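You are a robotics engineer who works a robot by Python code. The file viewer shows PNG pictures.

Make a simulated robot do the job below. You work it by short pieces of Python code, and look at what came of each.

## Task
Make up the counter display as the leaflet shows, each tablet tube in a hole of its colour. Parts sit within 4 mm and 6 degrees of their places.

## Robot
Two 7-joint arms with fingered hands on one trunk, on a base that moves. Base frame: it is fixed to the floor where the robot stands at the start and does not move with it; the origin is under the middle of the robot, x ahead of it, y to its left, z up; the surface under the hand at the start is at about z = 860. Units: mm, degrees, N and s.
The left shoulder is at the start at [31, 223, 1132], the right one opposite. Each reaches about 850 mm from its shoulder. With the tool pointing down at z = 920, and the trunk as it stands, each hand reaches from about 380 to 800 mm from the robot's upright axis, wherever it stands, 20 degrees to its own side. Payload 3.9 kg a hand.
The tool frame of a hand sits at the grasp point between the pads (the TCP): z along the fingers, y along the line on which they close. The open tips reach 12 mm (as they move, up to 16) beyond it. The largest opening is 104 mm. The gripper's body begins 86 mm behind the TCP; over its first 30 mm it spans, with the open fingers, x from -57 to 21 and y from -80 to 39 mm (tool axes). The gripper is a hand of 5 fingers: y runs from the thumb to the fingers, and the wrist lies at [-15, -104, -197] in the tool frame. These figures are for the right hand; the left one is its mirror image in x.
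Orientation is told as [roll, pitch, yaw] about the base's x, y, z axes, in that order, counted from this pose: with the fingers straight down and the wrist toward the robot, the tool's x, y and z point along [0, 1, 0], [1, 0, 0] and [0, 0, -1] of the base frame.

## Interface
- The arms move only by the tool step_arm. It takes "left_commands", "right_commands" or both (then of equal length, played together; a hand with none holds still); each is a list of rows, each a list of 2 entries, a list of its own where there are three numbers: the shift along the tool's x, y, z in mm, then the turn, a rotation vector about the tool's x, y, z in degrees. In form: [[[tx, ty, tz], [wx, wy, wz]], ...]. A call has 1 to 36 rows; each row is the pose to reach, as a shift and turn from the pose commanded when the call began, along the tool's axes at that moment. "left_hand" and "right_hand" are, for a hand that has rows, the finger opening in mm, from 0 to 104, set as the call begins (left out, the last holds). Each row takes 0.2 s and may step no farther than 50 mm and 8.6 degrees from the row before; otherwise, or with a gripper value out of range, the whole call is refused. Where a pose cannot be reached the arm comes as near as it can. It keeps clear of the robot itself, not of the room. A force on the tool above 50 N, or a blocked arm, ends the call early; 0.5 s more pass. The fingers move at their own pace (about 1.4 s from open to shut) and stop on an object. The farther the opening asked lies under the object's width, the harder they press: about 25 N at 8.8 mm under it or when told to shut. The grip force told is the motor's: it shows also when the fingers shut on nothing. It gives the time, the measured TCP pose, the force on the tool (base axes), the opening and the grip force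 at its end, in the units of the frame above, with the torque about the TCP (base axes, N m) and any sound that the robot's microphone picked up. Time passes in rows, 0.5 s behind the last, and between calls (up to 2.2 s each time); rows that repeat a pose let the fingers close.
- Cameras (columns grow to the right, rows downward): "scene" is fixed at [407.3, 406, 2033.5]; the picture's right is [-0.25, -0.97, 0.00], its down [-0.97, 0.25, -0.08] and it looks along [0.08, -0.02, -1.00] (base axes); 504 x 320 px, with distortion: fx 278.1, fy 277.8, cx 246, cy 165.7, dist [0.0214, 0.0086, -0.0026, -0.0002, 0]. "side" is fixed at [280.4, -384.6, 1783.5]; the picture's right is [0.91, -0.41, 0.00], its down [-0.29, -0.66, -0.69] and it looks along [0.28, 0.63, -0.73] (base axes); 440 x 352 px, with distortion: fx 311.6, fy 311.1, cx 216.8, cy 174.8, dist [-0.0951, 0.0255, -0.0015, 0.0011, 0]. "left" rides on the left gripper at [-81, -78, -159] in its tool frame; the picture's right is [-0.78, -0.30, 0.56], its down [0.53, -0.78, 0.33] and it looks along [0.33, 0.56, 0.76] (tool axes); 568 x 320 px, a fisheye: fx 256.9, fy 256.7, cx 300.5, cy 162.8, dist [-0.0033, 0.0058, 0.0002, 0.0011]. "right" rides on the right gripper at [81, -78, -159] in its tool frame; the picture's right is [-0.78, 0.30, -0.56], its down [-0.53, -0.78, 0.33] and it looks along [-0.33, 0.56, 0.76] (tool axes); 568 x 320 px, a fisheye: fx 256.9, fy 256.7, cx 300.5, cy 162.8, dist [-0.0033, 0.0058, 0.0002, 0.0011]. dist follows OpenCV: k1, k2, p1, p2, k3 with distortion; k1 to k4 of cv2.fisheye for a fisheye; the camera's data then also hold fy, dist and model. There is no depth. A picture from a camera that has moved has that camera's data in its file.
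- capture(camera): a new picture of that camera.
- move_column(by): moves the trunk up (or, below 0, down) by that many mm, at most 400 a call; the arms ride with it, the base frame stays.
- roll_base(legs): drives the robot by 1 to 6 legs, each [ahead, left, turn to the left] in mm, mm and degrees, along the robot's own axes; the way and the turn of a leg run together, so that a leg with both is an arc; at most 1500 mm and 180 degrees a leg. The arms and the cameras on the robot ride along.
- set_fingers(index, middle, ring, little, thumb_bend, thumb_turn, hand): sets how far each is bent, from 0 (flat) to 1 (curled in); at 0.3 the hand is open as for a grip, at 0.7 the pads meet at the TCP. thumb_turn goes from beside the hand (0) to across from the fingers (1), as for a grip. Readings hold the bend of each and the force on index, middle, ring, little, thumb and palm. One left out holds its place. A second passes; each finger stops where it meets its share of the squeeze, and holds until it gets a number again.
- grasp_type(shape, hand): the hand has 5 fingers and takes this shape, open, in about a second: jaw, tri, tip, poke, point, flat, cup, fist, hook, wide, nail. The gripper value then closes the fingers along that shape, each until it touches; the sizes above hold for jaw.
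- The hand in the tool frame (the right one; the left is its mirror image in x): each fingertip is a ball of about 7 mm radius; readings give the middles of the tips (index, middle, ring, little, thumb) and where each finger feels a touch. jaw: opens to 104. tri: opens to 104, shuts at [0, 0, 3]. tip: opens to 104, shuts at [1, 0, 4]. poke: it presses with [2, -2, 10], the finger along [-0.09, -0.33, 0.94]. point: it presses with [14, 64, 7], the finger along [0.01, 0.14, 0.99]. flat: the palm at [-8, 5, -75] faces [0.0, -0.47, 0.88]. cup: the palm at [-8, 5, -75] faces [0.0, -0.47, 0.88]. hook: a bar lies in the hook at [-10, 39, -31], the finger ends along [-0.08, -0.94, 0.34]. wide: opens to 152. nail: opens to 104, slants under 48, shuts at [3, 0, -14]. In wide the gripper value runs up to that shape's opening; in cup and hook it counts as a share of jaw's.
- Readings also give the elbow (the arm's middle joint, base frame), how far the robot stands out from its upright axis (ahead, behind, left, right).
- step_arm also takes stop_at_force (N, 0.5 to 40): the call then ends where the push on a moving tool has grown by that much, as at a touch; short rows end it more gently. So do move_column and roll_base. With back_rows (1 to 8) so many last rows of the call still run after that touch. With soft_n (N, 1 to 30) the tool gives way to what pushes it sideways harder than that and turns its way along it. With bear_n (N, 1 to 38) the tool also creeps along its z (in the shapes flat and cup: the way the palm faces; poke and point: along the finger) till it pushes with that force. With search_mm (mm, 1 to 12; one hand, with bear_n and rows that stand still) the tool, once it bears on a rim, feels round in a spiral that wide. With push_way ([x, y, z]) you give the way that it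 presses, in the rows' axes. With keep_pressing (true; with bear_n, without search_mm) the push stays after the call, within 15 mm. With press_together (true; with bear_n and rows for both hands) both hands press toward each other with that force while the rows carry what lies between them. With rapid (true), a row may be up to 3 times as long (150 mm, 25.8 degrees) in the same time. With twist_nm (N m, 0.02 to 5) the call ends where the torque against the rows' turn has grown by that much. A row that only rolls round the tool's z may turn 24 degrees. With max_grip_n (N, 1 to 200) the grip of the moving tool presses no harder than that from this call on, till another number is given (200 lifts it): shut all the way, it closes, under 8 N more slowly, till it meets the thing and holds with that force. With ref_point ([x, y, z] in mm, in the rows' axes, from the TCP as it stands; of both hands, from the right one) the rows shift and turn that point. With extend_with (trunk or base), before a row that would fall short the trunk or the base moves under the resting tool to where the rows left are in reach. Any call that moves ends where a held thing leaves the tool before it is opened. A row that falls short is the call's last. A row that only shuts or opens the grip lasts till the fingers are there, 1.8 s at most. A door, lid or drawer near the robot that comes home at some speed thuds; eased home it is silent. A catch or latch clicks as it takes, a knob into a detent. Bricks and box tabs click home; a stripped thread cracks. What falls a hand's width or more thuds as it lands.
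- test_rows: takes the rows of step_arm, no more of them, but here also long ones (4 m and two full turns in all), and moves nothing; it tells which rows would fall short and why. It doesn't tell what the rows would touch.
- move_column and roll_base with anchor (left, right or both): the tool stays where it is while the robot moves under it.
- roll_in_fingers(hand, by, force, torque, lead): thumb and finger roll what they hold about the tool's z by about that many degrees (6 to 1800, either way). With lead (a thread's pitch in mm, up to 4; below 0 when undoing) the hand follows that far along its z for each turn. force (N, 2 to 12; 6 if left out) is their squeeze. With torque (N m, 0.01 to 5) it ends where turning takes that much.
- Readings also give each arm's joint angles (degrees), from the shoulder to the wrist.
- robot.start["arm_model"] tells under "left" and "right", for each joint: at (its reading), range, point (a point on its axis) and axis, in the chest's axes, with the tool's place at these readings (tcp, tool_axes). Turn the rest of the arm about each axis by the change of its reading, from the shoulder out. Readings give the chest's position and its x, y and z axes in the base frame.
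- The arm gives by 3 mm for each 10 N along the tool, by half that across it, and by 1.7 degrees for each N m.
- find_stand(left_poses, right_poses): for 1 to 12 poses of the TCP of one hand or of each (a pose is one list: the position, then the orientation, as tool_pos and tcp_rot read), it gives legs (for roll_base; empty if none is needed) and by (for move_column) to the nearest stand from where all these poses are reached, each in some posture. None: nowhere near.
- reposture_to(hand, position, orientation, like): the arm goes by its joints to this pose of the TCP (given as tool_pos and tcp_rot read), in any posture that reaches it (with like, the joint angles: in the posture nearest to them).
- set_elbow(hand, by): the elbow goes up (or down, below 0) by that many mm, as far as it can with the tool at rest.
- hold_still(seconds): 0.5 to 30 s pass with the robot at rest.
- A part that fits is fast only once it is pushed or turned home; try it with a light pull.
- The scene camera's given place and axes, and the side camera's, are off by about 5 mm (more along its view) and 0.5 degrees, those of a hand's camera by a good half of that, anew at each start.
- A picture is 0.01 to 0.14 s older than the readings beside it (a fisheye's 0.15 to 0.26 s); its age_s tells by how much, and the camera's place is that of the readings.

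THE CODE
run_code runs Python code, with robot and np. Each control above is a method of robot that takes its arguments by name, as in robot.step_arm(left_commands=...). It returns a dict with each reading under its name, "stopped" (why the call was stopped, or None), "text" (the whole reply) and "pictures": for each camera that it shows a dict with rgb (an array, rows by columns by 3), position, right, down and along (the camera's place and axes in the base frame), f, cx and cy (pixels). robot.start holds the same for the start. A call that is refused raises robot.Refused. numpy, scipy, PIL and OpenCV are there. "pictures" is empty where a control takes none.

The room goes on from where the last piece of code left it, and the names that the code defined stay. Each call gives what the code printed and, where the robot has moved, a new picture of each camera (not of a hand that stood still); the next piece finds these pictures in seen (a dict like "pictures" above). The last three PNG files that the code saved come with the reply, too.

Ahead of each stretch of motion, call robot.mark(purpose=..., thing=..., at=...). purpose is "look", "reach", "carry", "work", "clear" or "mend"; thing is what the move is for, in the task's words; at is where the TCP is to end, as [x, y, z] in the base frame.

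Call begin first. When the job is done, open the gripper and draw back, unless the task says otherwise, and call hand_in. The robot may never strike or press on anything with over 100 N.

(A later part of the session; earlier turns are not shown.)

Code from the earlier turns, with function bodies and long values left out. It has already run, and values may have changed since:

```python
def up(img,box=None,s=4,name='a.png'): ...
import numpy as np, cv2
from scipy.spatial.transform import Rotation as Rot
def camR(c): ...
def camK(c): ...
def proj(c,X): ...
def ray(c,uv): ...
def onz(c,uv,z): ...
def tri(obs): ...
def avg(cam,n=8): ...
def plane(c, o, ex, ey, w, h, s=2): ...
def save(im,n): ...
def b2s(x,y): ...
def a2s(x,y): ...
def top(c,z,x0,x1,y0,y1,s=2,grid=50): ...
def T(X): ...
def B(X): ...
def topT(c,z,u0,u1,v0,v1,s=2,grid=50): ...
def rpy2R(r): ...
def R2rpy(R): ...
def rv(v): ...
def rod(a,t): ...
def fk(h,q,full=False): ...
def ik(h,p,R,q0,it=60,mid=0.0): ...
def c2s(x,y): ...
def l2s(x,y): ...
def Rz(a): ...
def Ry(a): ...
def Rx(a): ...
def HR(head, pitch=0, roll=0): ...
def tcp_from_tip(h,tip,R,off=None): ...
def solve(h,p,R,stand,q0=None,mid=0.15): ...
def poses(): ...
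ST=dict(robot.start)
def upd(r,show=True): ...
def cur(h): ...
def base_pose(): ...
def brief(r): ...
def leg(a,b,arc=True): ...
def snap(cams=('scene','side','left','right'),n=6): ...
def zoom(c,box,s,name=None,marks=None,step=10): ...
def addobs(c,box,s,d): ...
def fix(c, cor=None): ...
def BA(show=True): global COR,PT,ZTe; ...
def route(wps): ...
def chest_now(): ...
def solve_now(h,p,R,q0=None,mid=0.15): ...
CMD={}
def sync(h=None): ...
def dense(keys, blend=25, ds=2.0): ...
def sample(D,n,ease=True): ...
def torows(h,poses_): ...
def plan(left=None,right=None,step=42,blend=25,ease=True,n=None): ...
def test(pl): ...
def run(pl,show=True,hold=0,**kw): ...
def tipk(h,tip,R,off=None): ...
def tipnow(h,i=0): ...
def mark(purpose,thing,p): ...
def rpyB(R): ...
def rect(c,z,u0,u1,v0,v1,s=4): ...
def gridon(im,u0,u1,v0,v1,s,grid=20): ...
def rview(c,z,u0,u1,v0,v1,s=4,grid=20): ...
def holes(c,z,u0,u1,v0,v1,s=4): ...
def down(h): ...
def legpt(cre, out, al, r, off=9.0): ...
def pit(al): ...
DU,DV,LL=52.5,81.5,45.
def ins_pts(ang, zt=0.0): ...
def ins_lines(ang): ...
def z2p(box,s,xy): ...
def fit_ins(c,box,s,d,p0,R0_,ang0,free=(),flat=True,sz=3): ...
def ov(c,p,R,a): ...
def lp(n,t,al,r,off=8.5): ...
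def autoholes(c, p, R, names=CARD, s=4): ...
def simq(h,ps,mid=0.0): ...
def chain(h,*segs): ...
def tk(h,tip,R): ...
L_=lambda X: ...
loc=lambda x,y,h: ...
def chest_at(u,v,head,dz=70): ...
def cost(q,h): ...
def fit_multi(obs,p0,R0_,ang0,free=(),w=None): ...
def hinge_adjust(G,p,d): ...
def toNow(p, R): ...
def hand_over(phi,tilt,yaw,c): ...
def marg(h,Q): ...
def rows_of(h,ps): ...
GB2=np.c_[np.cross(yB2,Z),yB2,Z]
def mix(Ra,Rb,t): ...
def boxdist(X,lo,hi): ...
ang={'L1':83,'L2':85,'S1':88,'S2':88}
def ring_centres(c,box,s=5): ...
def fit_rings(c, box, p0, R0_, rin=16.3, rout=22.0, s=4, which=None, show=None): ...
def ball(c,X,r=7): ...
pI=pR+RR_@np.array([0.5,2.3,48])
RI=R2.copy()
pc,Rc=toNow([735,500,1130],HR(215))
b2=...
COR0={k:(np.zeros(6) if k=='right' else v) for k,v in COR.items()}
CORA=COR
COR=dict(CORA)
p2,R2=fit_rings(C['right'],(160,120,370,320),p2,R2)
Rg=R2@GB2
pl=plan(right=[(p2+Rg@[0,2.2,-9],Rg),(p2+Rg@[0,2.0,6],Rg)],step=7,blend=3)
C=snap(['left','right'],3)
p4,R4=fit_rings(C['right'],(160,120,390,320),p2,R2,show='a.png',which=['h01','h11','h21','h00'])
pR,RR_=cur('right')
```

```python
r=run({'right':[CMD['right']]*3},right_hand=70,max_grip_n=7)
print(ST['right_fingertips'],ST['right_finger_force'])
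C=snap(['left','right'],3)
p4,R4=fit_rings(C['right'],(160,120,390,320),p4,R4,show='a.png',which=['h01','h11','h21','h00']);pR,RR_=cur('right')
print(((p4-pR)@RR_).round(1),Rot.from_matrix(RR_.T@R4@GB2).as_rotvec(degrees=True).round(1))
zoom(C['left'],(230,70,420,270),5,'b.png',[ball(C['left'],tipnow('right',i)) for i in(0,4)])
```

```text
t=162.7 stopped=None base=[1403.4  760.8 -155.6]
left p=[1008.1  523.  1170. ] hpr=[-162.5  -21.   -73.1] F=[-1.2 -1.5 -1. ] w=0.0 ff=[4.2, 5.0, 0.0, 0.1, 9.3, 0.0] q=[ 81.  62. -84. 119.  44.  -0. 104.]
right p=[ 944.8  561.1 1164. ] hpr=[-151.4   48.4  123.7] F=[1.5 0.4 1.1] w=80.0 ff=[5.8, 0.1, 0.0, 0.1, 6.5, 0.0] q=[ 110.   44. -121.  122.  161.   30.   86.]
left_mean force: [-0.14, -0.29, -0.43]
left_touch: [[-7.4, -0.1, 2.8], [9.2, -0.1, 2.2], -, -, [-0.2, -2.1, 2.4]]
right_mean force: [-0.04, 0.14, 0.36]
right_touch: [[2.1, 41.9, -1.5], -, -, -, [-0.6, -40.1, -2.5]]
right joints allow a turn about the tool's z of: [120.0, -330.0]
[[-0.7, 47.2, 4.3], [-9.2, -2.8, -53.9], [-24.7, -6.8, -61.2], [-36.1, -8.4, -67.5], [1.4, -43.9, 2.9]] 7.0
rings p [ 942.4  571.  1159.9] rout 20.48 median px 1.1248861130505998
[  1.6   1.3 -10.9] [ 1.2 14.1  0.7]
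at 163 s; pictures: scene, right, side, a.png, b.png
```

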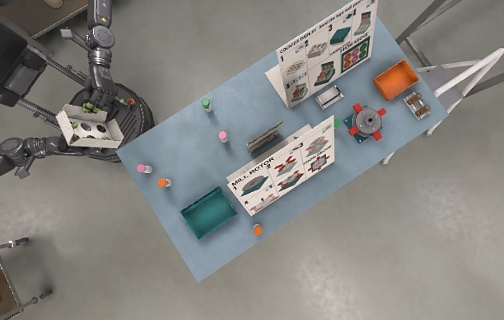

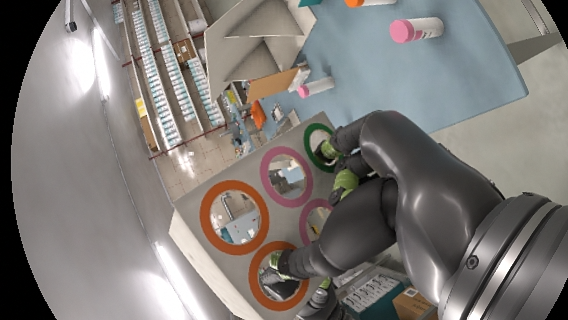

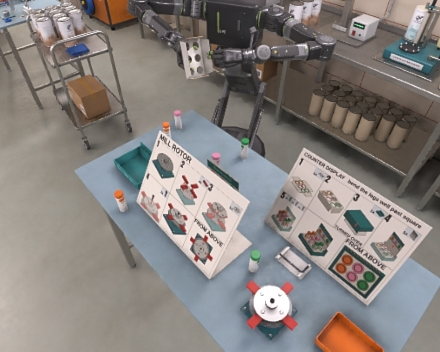

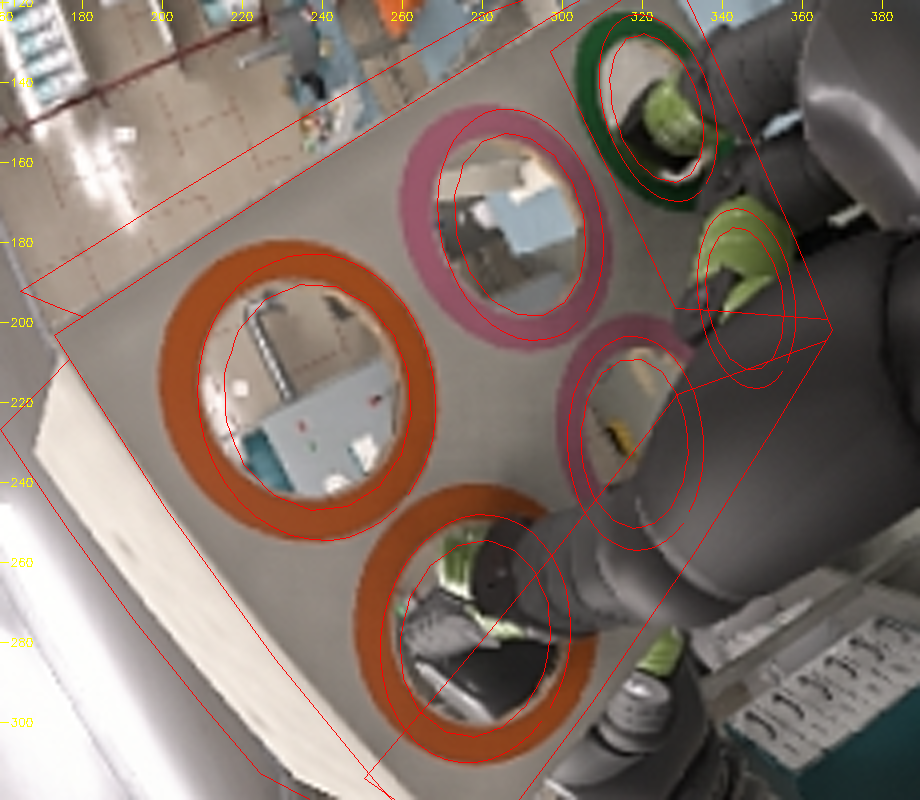

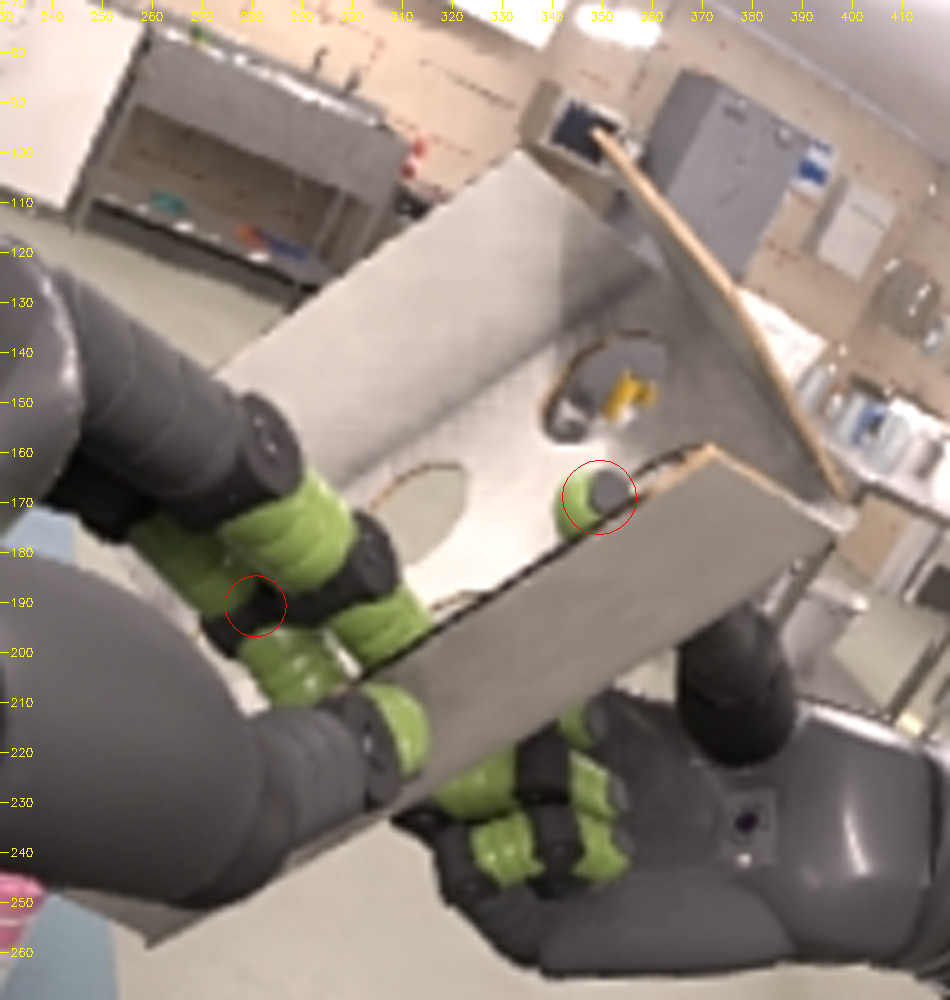

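```python
sync('left');pL,RL=CMD['left']
tgt=pL+RL@np.array([0,8,-65.])
pl={'left':[CMD['left']]*2+plan(left=[(tgt,RL)],step=16)['left']};test(pl)
mark('clear','insert (let go of its leg)',tgt)
r=run(pl,left_hand=30)
A15=C=snap(['left','right','scene','side'],4)
up(C['right'],(130,90,400,320),4,'a.png');zoom(C['left'],(230,70,450,290),5,'b.png')
```

```text
9 rows: every row is in reach
left fingertips at the last pose, as now bent (base frame): [[812.0, 777.0, 1198.0], [812.0, 770.0, 1183.0], [862.0, 719.0, 1184.0], [864.0, 712.0, 1174.0], [821.0, 780.0, 1187.0]]
t=166.8 stopped=None base=[1403.4  760.8 -155.6]
left p=[1024.7  464.3 1189.8] hpr=[-162.4  -21.   -73.2] F=[ 0.2 -1.3  0.2] w=30.0 ff=[0.1, 0.0, 0.0, 0.0, 0.0, 0.1] q=[ 107.   68. -111.  114.   37.   14.  118.]
right p=[ 944.8  560.8 1164. ] hpr=[-151.4   48.4  123.6] F=[ 1.  -0.4 -0.5] w=80.5 ff=[6.1, 0.1, 0.1, 0.1, 6.1, 0.1] q=[ 110.   44. -121.  122.  160.   30.   86.]
right_touch: [[2.4, 42.8, -2.5], -, -, -, [0.8, -38.6, -2.8]]
left joints allow a turn about the tool's z of: [350.0, -30.0]
at 167 s; pictures: scene, left, side, a.png, b.png
```

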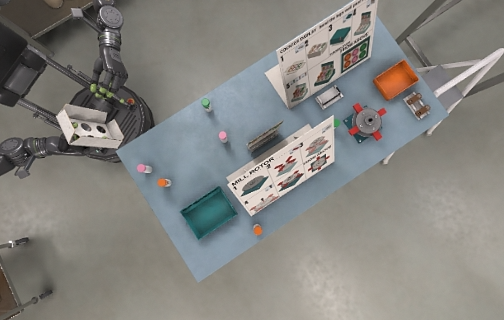

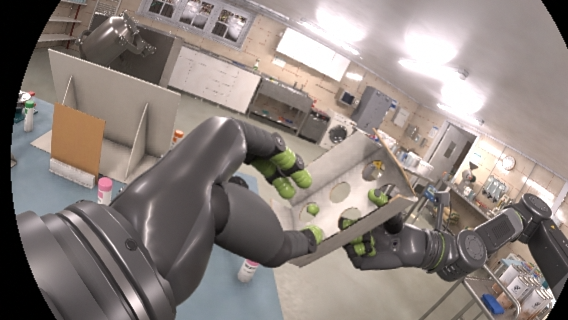

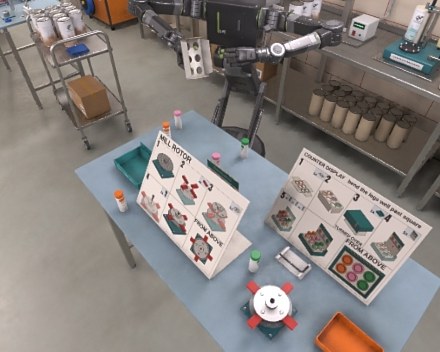

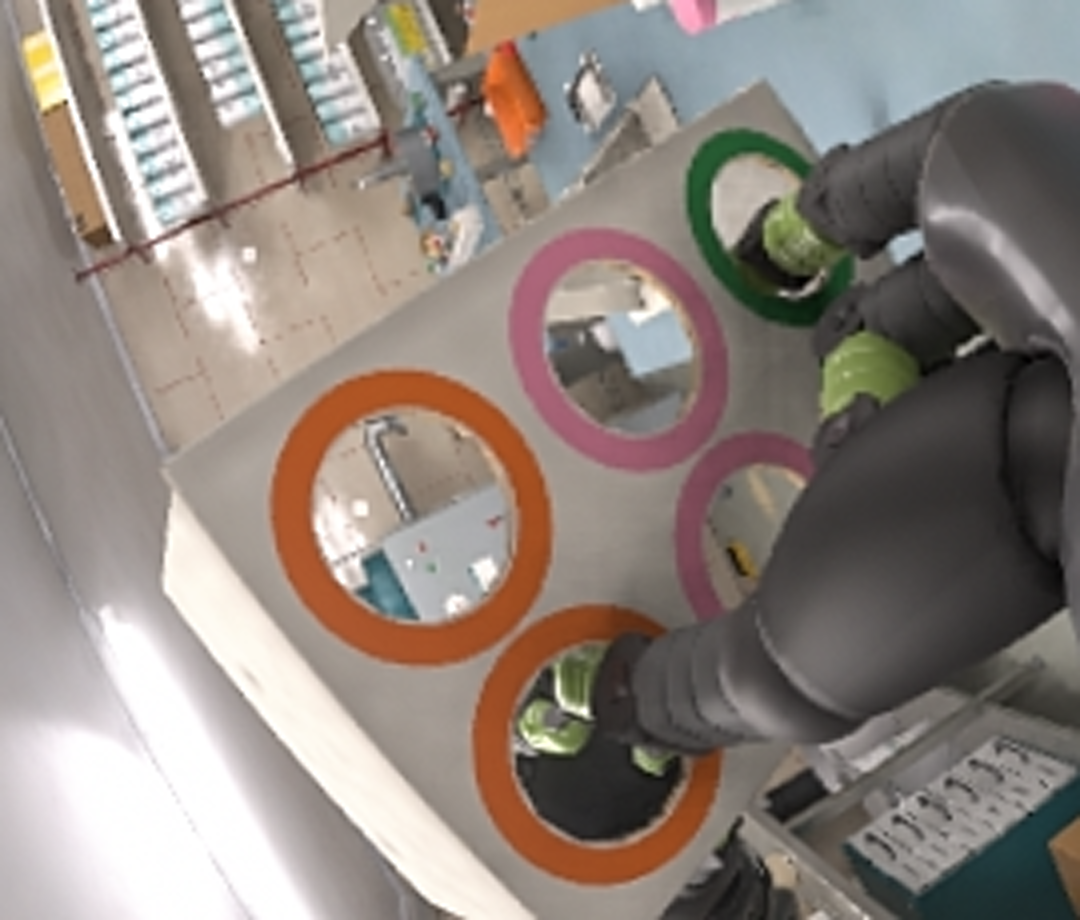

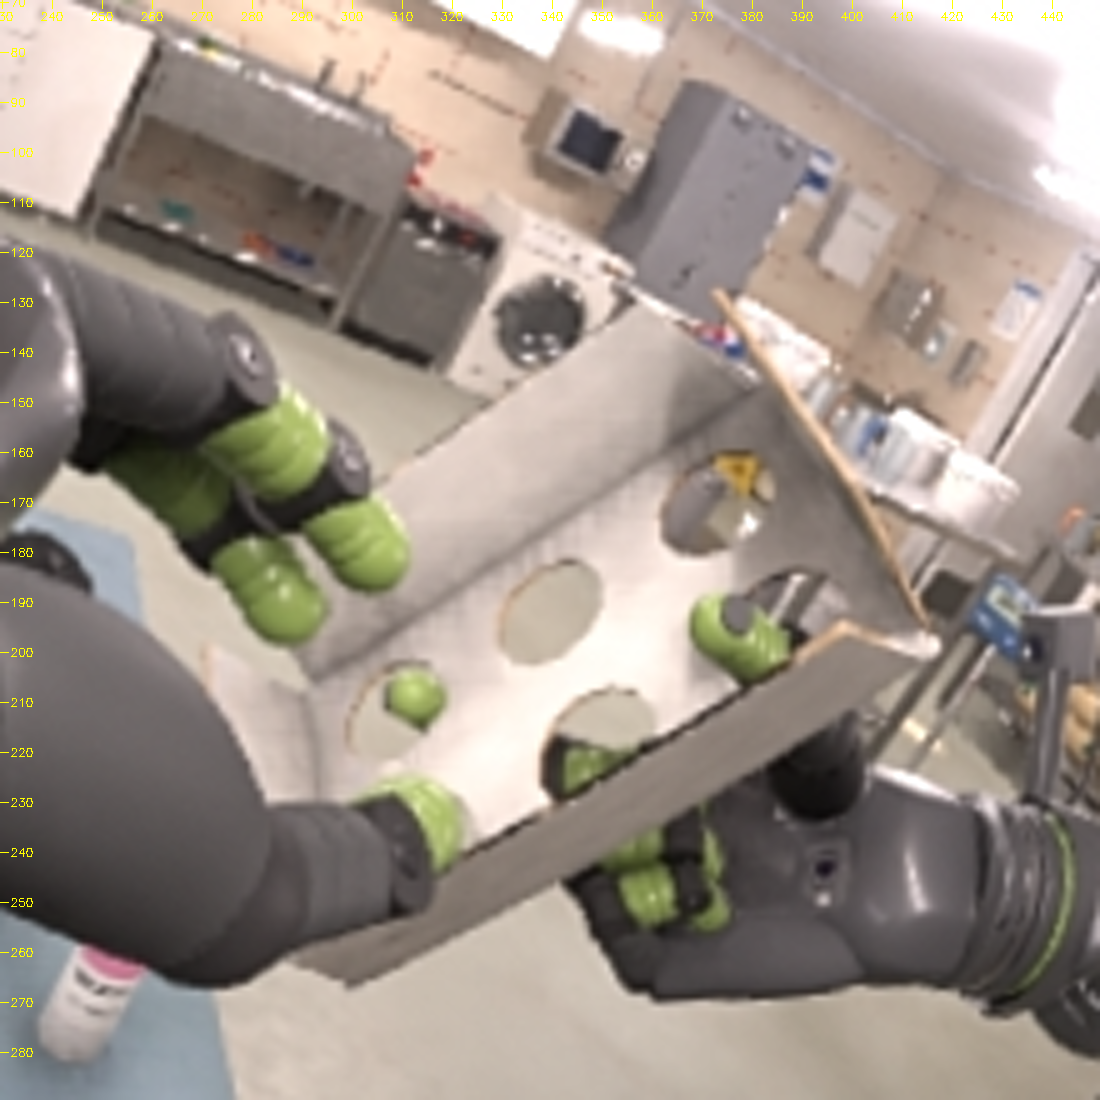

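```python
bx=(130,90,400,320)
p1,R1,a1=fit_multi([(C['right'],bx,4,{'h01':(413,517),'h00':(598,742),'h11':(620,349),'cmp':(165,466),'cmm':(765,79),'S1m':(163,580),'S1p':(430,893)})],p2,R2,ang,free=('S1',))
p4,R4=fit_rings(C['right'],(160,100,390,320),p1,R1,show='a.png',which=['h01','h11','h21','h00']);pR,RR_=cur('right')
print(((p4-pR)@RR_).round(1),Rot.from_matrix(RR_.T@R4@GB2).as_rotvec(degrees=True).round(1))
p3,R3,a3=fit_multi([(C['left'],(230,70,450,290),5,{'h01':(716,502),'h11':(549,611),'h21':(391,709),'h10':(597,742),'L1p':(843,623),'L2p':(640,301),'S1m':(718,291),'S2m':(206,648),'cpp':(938,640),'cpm':(345,988)})],p4,R4,ang,free=('L1','L2','S1','S2'))
print(((p3-pR)@RR_).round(1),Rot.from_matrix(RR_.T@R3@GB2).as_rotvec(degrees=True).round(1))
zoom(C['left'],(230,70,450,290),5,'b.png',ov(C['left'],p3,R3,a3))
```

```text
p [ 941.7  563.5 1158.6] ypr [-2.4 10.7 66.4] {'L1': 83.0, 'L2': 85.0, 'S1': 87.1, 'S2': 88.0} rms [0.47]
rings p [ 941.4  566.6 1158.8] rout 23.27 median px 0.2605860931162007
[ 1.   4.1 -7.4] [ 2.   1.  -0.1]
p [ 938.5  567.7 1158.3] ypr [-1.7 10.5 66.4] {'L1': 70.1, 'L2': 88.0, 'S1': 85.9, 'S2': 88.9} rms [0.42]
[ 3.3  5.8 -8.7] [1.7 0.5 0.5]
at 167 s; pictures: a.png, b.png
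```

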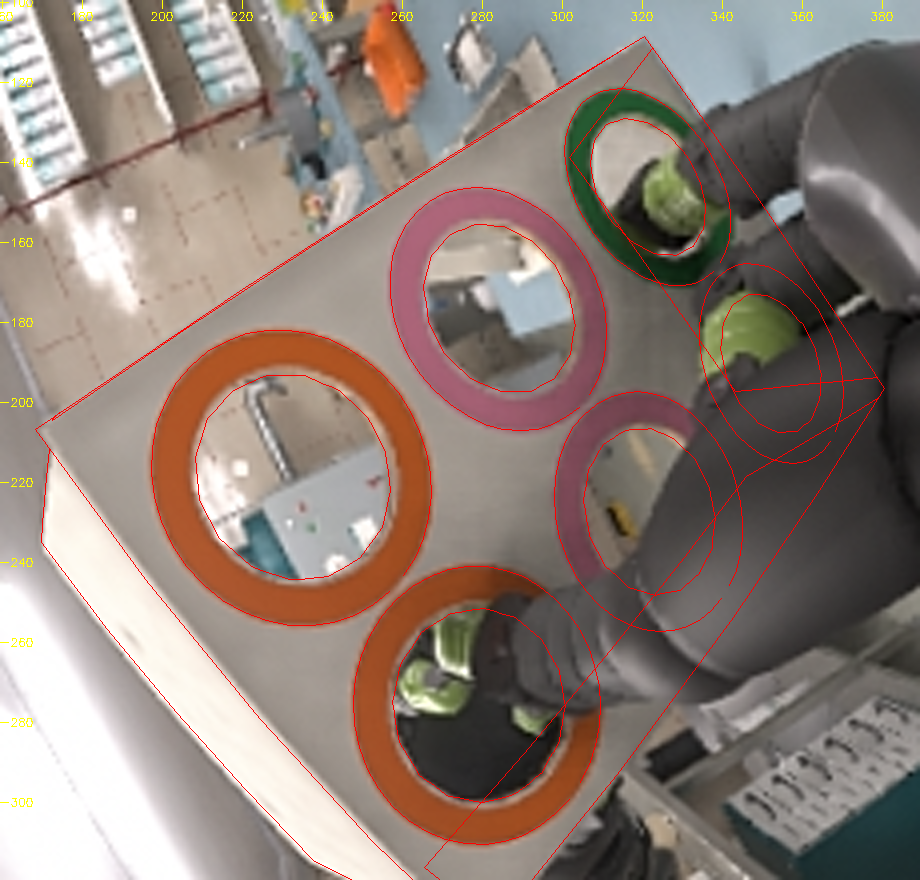

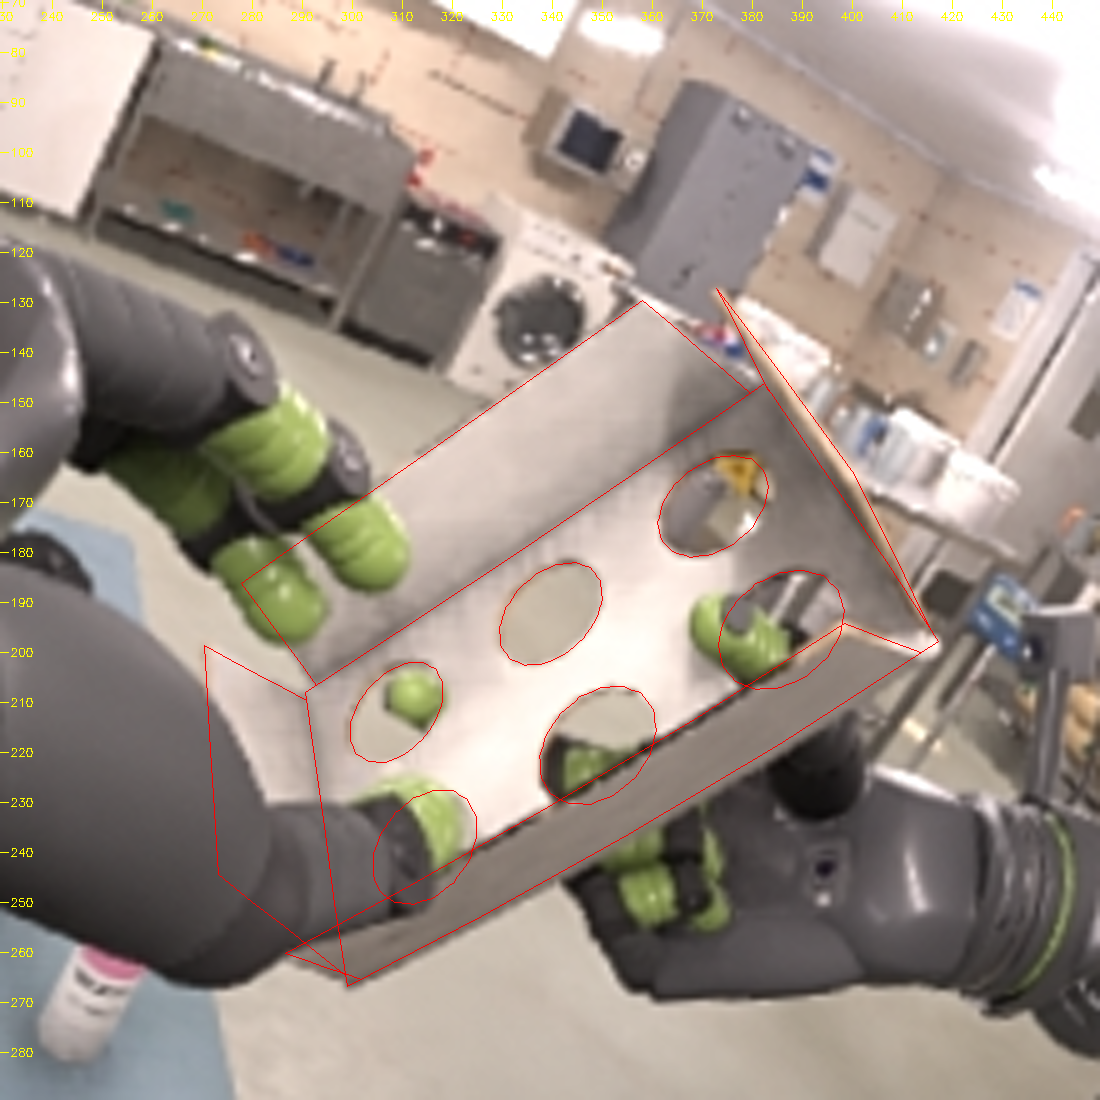

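```python
import linecache
fn=upd.__code__.co_filename;print(fn, fit_rings.__code__.co_filename)
ks_=[k for k in linecache.cache.keys() if k[:4]==fn[:4]];print(len(ks_),ks_[-5:])
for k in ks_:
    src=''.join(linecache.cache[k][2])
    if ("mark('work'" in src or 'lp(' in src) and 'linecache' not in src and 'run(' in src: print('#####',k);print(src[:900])
```

```text
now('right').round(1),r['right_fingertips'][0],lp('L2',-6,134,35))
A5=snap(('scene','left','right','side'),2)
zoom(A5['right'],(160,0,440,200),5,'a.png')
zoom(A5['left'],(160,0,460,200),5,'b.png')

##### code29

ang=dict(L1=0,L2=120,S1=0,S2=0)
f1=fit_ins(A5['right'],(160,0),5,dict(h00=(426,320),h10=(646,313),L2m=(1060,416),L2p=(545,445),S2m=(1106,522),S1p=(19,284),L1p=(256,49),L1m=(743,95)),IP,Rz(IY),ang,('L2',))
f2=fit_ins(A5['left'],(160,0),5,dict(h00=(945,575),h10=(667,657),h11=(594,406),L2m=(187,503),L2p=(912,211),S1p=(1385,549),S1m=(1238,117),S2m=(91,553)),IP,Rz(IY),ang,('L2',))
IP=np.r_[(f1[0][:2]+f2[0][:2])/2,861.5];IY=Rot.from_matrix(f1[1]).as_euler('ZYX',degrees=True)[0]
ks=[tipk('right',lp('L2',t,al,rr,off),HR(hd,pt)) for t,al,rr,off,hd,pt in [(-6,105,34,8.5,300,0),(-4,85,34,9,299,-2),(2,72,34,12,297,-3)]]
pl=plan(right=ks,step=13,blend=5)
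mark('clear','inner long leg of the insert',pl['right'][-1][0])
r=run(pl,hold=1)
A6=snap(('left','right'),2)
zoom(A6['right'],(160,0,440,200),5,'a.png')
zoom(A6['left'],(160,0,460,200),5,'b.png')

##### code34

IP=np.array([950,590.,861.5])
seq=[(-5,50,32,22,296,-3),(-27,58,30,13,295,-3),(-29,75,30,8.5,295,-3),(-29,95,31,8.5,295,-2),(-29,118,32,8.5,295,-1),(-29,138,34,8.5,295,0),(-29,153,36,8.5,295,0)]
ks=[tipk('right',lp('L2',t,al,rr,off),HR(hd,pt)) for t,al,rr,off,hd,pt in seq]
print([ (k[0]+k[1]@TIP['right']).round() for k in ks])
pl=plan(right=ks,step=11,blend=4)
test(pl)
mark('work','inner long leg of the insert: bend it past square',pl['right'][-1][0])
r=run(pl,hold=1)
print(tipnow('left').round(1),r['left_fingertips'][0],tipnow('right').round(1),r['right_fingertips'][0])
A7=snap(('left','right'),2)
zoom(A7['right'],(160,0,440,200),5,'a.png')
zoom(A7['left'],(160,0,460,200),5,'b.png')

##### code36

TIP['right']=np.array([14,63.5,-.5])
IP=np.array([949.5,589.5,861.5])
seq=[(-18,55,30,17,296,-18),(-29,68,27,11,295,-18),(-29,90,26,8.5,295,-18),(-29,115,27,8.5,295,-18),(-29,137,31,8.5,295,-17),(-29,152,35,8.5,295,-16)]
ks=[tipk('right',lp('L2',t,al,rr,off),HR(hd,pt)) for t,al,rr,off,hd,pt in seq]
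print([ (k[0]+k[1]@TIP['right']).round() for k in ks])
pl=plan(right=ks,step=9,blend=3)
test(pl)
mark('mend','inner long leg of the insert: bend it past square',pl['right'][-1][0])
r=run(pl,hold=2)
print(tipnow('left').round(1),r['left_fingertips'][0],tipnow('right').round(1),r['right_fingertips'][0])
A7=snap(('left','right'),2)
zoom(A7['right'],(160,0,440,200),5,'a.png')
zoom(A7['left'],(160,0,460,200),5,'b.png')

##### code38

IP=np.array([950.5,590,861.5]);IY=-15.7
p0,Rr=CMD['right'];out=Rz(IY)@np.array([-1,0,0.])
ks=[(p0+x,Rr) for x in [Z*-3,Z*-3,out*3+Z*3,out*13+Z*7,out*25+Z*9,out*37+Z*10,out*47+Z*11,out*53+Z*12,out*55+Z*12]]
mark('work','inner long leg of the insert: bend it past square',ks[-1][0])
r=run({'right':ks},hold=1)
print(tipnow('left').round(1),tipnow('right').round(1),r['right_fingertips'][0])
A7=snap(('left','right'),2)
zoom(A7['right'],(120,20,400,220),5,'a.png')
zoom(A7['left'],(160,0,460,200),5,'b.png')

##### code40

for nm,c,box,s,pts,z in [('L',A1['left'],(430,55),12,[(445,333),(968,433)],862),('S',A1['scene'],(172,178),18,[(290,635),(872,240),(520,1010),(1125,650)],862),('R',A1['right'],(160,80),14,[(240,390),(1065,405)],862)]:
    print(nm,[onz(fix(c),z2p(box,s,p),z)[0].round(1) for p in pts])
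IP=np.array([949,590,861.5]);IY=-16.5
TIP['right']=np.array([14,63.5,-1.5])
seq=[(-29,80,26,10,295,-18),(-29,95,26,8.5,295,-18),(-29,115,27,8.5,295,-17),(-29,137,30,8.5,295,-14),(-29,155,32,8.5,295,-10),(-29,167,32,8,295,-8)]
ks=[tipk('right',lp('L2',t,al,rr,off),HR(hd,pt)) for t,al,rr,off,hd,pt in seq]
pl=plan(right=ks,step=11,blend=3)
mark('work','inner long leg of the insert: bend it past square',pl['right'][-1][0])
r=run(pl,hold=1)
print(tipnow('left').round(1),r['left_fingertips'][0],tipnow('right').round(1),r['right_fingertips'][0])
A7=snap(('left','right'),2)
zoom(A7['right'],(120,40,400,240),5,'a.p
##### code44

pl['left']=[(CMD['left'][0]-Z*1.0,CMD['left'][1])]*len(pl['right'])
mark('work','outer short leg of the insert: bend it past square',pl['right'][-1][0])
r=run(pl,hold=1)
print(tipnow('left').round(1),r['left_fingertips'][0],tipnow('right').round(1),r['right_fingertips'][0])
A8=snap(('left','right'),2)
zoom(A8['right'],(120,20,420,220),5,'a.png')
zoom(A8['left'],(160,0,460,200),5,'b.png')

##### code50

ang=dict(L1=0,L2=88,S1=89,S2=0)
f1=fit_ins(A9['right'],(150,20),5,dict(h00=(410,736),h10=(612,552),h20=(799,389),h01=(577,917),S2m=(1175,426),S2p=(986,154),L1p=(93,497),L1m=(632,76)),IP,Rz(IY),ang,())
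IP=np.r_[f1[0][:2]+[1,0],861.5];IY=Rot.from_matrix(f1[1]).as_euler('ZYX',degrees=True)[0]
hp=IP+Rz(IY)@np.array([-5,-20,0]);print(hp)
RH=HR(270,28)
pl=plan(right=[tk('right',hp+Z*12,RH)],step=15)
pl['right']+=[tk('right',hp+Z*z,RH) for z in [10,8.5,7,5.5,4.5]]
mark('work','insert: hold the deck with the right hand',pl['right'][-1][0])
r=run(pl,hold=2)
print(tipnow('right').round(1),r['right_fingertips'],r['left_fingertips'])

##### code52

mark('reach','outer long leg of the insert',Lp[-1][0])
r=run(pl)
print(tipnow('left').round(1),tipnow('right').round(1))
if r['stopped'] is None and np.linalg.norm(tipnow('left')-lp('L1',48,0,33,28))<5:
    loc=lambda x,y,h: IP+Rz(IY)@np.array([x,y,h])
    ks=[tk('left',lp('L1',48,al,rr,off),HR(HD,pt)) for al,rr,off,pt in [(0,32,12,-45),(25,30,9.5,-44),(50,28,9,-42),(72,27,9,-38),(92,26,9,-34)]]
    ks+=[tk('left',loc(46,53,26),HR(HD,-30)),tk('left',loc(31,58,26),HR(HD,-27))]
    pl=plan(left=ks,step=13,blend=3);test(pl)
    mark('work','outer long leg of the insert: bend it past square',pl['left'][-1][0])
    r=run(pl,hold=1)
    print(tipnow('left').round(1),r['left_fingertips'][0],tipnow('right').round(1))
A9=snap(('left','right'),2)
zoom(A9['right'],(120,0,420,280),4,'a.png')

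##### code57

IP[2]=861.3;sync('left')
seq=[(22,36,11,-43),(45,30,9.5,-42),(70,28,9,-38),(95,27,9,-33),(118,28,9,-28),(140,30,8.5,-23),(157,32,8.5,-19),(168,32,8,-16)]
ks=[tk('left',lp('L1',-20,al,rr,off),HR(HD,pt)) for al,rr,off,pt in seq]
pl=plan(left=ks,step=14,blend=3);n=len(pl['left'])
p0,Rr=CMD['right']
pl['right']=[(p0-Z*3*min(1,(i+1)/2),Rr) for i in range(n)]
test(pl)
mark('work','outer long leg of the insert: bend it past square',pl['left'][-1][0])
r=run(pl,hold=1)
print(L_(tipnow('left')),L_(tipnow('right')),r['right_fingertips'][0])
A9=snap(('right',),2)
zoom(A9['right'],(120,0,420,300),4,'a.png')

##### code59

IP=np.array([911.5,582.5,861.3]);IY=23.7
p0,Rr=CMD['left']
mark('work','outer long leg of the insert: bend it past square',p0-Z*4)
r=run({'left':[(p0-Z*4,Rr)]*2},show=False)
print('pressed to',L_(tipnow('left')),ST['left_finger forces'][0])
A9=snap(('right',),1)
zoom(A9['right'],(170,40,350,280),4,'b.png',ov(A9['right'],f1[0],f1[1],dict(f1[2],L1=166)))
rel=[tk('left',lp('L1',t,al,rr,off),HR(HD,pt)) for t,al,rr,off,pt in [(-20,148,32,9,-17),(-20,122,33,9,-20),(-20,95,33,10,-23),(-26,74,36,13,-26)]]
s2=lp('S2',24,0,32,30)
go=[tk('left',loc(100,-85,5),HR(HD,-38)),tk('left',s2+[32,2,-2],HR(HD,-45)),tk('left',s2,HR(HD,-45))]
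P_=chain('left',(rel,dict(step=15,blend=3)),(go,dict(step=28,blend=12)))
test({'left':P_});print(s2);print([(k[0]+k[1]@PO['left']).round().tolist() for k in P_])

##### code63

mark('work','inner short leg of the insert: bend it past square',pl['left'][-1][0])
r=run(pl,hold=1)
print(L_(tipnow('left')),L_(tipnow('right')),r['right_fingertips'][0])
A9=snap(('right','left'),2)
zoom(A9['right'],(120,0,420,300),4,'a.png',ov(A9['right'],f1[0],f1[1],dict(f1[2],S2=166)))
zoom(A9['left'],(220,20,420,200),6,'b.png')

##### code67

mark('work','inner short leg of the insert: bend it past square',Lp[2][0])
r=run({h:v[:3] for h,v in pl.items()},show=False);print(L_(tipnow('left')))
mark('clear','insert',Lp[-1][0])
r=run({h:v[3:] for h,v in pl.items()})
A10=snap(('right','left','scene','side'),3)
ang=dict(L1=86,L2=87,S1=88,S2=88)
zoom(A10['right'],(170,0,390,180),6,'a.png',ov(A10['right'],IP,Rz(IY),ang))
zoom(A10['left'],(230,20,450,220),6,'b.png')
at 167 s; pictures: none, as the robot has not moved
```

```python
sync('left');pL,RL=CMD['left']
th=np.array(ST['left_fingertips'][4]);print(ST['left_fingertips'],(R3.T@(tipnow('left',4)-p3)).round(1),R3.T@RL)
th=np.array([0.,-22.,3.])
def thumb_at(al,r,off,rot,Y0=-12):
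    a=np.radians(al);c=p3+R3@np.array([DU+r*np.cos(a)+off*np.sin(a),Y0,r*np.sin(a)-off*np.cos(a)])
    R=R3@Ry(-rot)@R3.T@RL
    return c-R@th,R
k_in=[thumb_at(70,58,15,2),thumb_at(70,34,14,5)]
k_push=[thumb_at(72,34,7.5,7),thumb_at(90,34,7.5,14),thumb_at(104,33,7.5,19),thumb_at(116,32,7.5,22)]
k_out=[thumb_at(100,33,7.5,18),thumb_at(82,35,10,14),thumb_at(76,50,16,12),thumb_at(80,85,18,12)]
P1=chain('left',(k_in+k_push,dict(step=13,blend=5)));n1=len(P1)
P2=chain('left',(k_in+k_push,dict(step=13,blend=5)),(k_out,dict(step=18,blend=6)))
test({'left':P2});print(n1,simq('left',P2)[::3].round())
for p,R in P2[::2]: print((R3.T@(p+R@th-p3)).round(),(R3.T@(p+R@np.array([0,22,3])-p3)).round(),(R3.T@R[:,2]).round(2))
```

```text
[[-8.9, 22.2, 3.8], [9.2, 21.9, 2.6], [25.1, -6.6, -55.8], [35.9, -8.3, -62.1], [0.0, -22.9, 3.8]] [101.9   1.9  99.5] [[-0.06 -0.93 -0.36]
 [-1.    0.05  0.04]
 [-0.01  0.36 -0.93]]
24 rows: every row is in reach
left fingertips at the last pose, as now bent (base frame): [[772.0, 782.0, 1185.0], [770.0, 773.0, 1169.0], [823.0, 730.0, 1165.0], [825.0, 721.0, 1157.0], [810.0, 795.0, 1164.0]]
16 [[ 106.   68. -110.  115.   38.   14.  117.    0.    0.]
 [  97.   64. -103.  115.   42.   11.  110.    0.    0.]
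 [  94.   59. -101.  113.   43.    9.  108.    0.    0.]
 [ 107.   52. -116.  105.   38.   20.  119.    0.    0.]
 [ 113.   46. -124.   97.   34.   30.  129.    0.    0.]
 [ 114.   41. -127.   91.   32.   36.  133.    0.    0.]
 [ 112.   48. -123.  100.   35.   27.  126.    0.    0.]
 [ 114.   56. -124.  104.   34.   26.  125.    0.    0.]]
[100.   1.  97.] [ 59.   3. 113.] [-0.36  0.04 -0.93]
[94. -5. 77.] [53. -2. 92.] [-0.34  0.04 -0.94]
[ 88. -11.  54.] [46. -9. 68.] [-0.33  0.04 -0.94]
[ 79. -12.  32.] [ 37. -10.  44.] [-0.29  0.04 -0.96]
[ 68. -12.  31.] [ 25. -10.  40.] [-0.21  0.04 -0.98]
[ 61. -12.  34.] [ 18. -10.  40.] [-0.14  0.04 -0.99]
[ 54. -12.  34.] [ 10. -10.  37.] [-0.06  0.04 -1.  ]
[ 46. -12.  32.] [  2. -10.  32.] [ 0.01  0.04 -1.  ]
[ 47. -12.  32.] [  3. -10.  32.] [ 0.    0.04 -1.  ]
[ 61. -12.  34.] [ 18. -10.  38.] [-0.09  0.04 -1.  ]
[ 81. -12.  50.] [ 37. -10.  57.] [-0.16  0.04 -0.99]
[ 84. -12.  77.] [ 41. -10.  84.] [-0.16  0.04 -0.99]
at 167 s; pictures: scene, side
```

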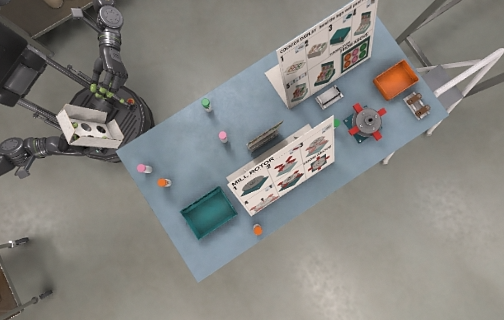

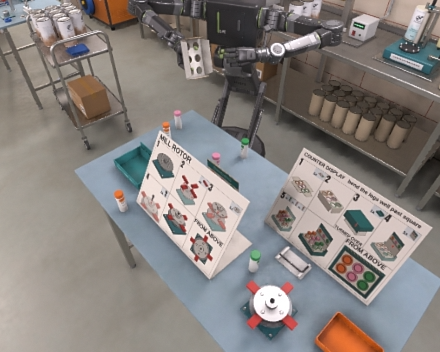

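```python
mark('mend','long leg of the insert: bend it back past square',P1[-1][0])
r=run({'left':P1})
print((R3.T@(tipnow('left',4)-p3)).round(1))
C=snap(['left','right'],2)
zoom(C['right'],(160,100,390,320),4,'a.png',ov(C['right'],p4,R4,a3),step=20)
zoom(C['left'],(200,50,450,300),4,'b.png',ov(C['left'],p3,R3,dict(a3,L1=116)),step=20)
```

```text
t=170.4 stopped=None base=[1403.4  760.8 -155.6]
left p=[ 961.8  532.1 1158.6] hpr=[176.4 -12.8 -67.8] F=[ 1.9 -1.  -0.3] w=32.4 ff=[0.0, 0.1, 0.0, 0.1, 1.8, 0.0] q=[ 114.   41. -126.   92.   31.   35.  134.]
right p=[ 944.5  561.3 1162.9] hpr=[-151.4   48.4  123.6] F=[-2.3  0.5 -0.6] w=77.0 ff=[6.3, 0.1, 0.1, 0.1, 5.5, 0.1] q=[ 110.   44. -121.  122.  160.   30.   86.]
left_touch: [-, -, -, -, [-0.4, -19.0, 6.8]]
right_touch: [[1.4, 42.5, -3.2], -, -, -, [1.0, -38.3, -4.9]]
left joints allow a turn about the tool's z of: [100.0, -30.0]
[ 47.8 -11.2  30.5]
at 170 s; pictures: scene, right, left, side, a.png, b.png
```

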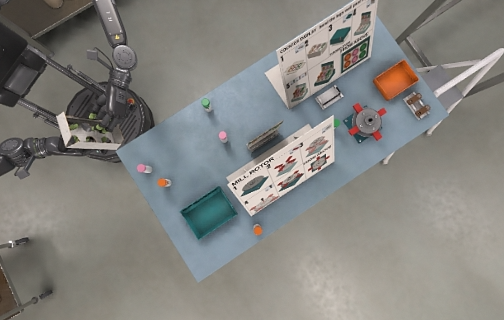

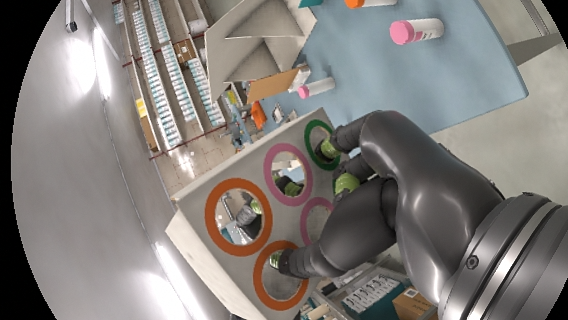

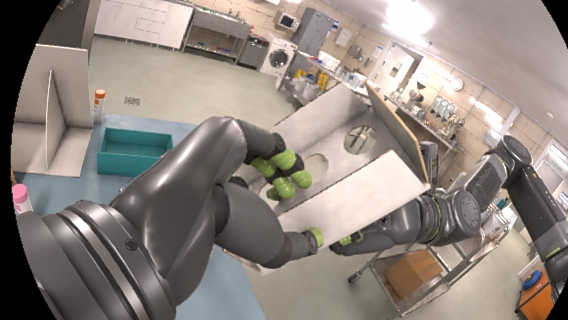

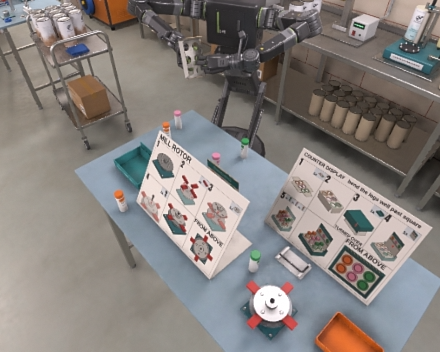

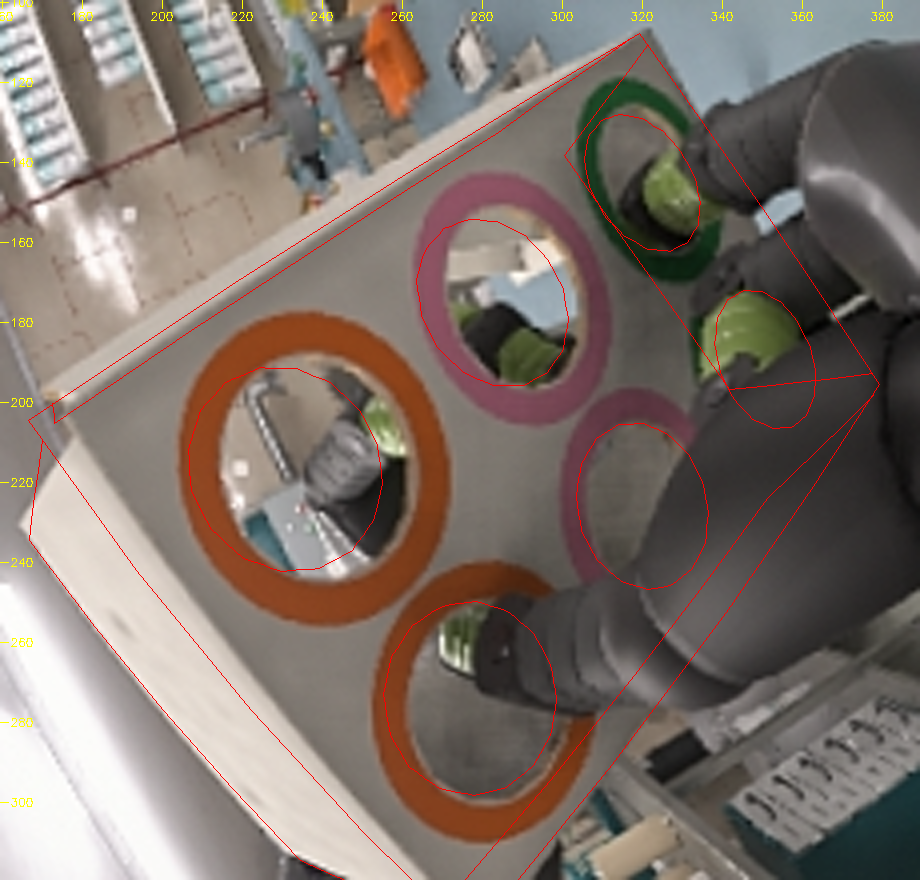

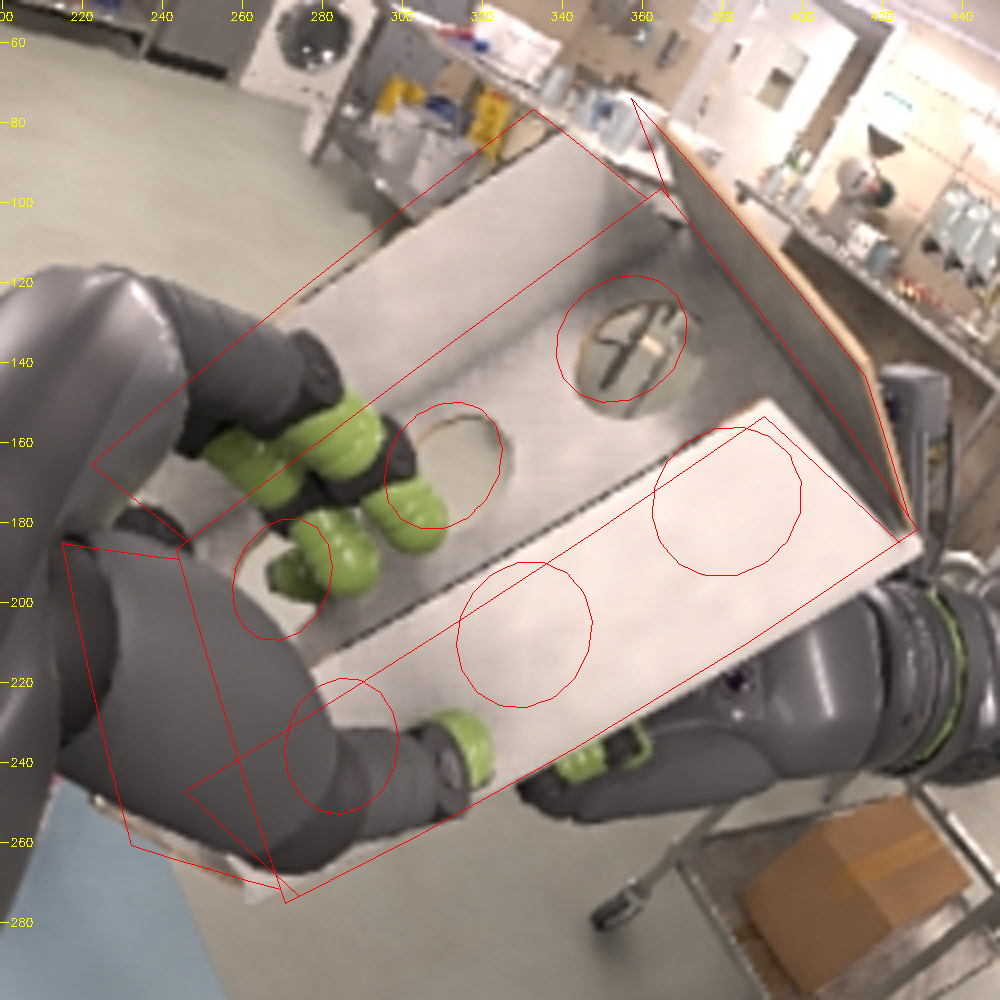

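```python
mark('clear','long leg of the insert',P2[-1][0])
r=run({'left':P2[n1:]})
A16=C=snap(['left','right'],3)
zoom(C['right'],(160,100,390,320),4,'a.png',ov(C['right'],p4,R4,a3),step=20)
zoom(C['left'],(230,70,450,290),5,'b.png',ov(C['left'],p3,R3,dict(a3,L1=84)),step=20)
```

```text
t=172.6 stopped=None base=[1403.4  760.8 -155.6]
left p=[1003.5  483.  1173.3] hpr=[-174.4  -16.8  -69.9] F=[-0.3 -0.5 -0.1] w=31.7 ff=[0.0, 0.0, 0.0, 0.1, 0.0, 0.0] q=[ 116.   56. -125.  103.   31.   28.  129.]
right p=[ 944.3  560.3 1163.6] hpr=[-151.4   48.4  123.6] F=[-1.4  0.3 -0.1] w=76.9 ff=[6.0, 0.1, 0.0, 0.1, 5.8, 0.0] q=[ 110.   44. -121.  122.  160.   30.   86.]
right_touch: [[1.1, 42.7, -2.1], -, -, -, [0.7, -39.4, -5.3]]
left joints allow a turn about the tool's z of: [130.0, -30.0]
at 173 s; pictures: scene, left, side, a.png, b.png
```

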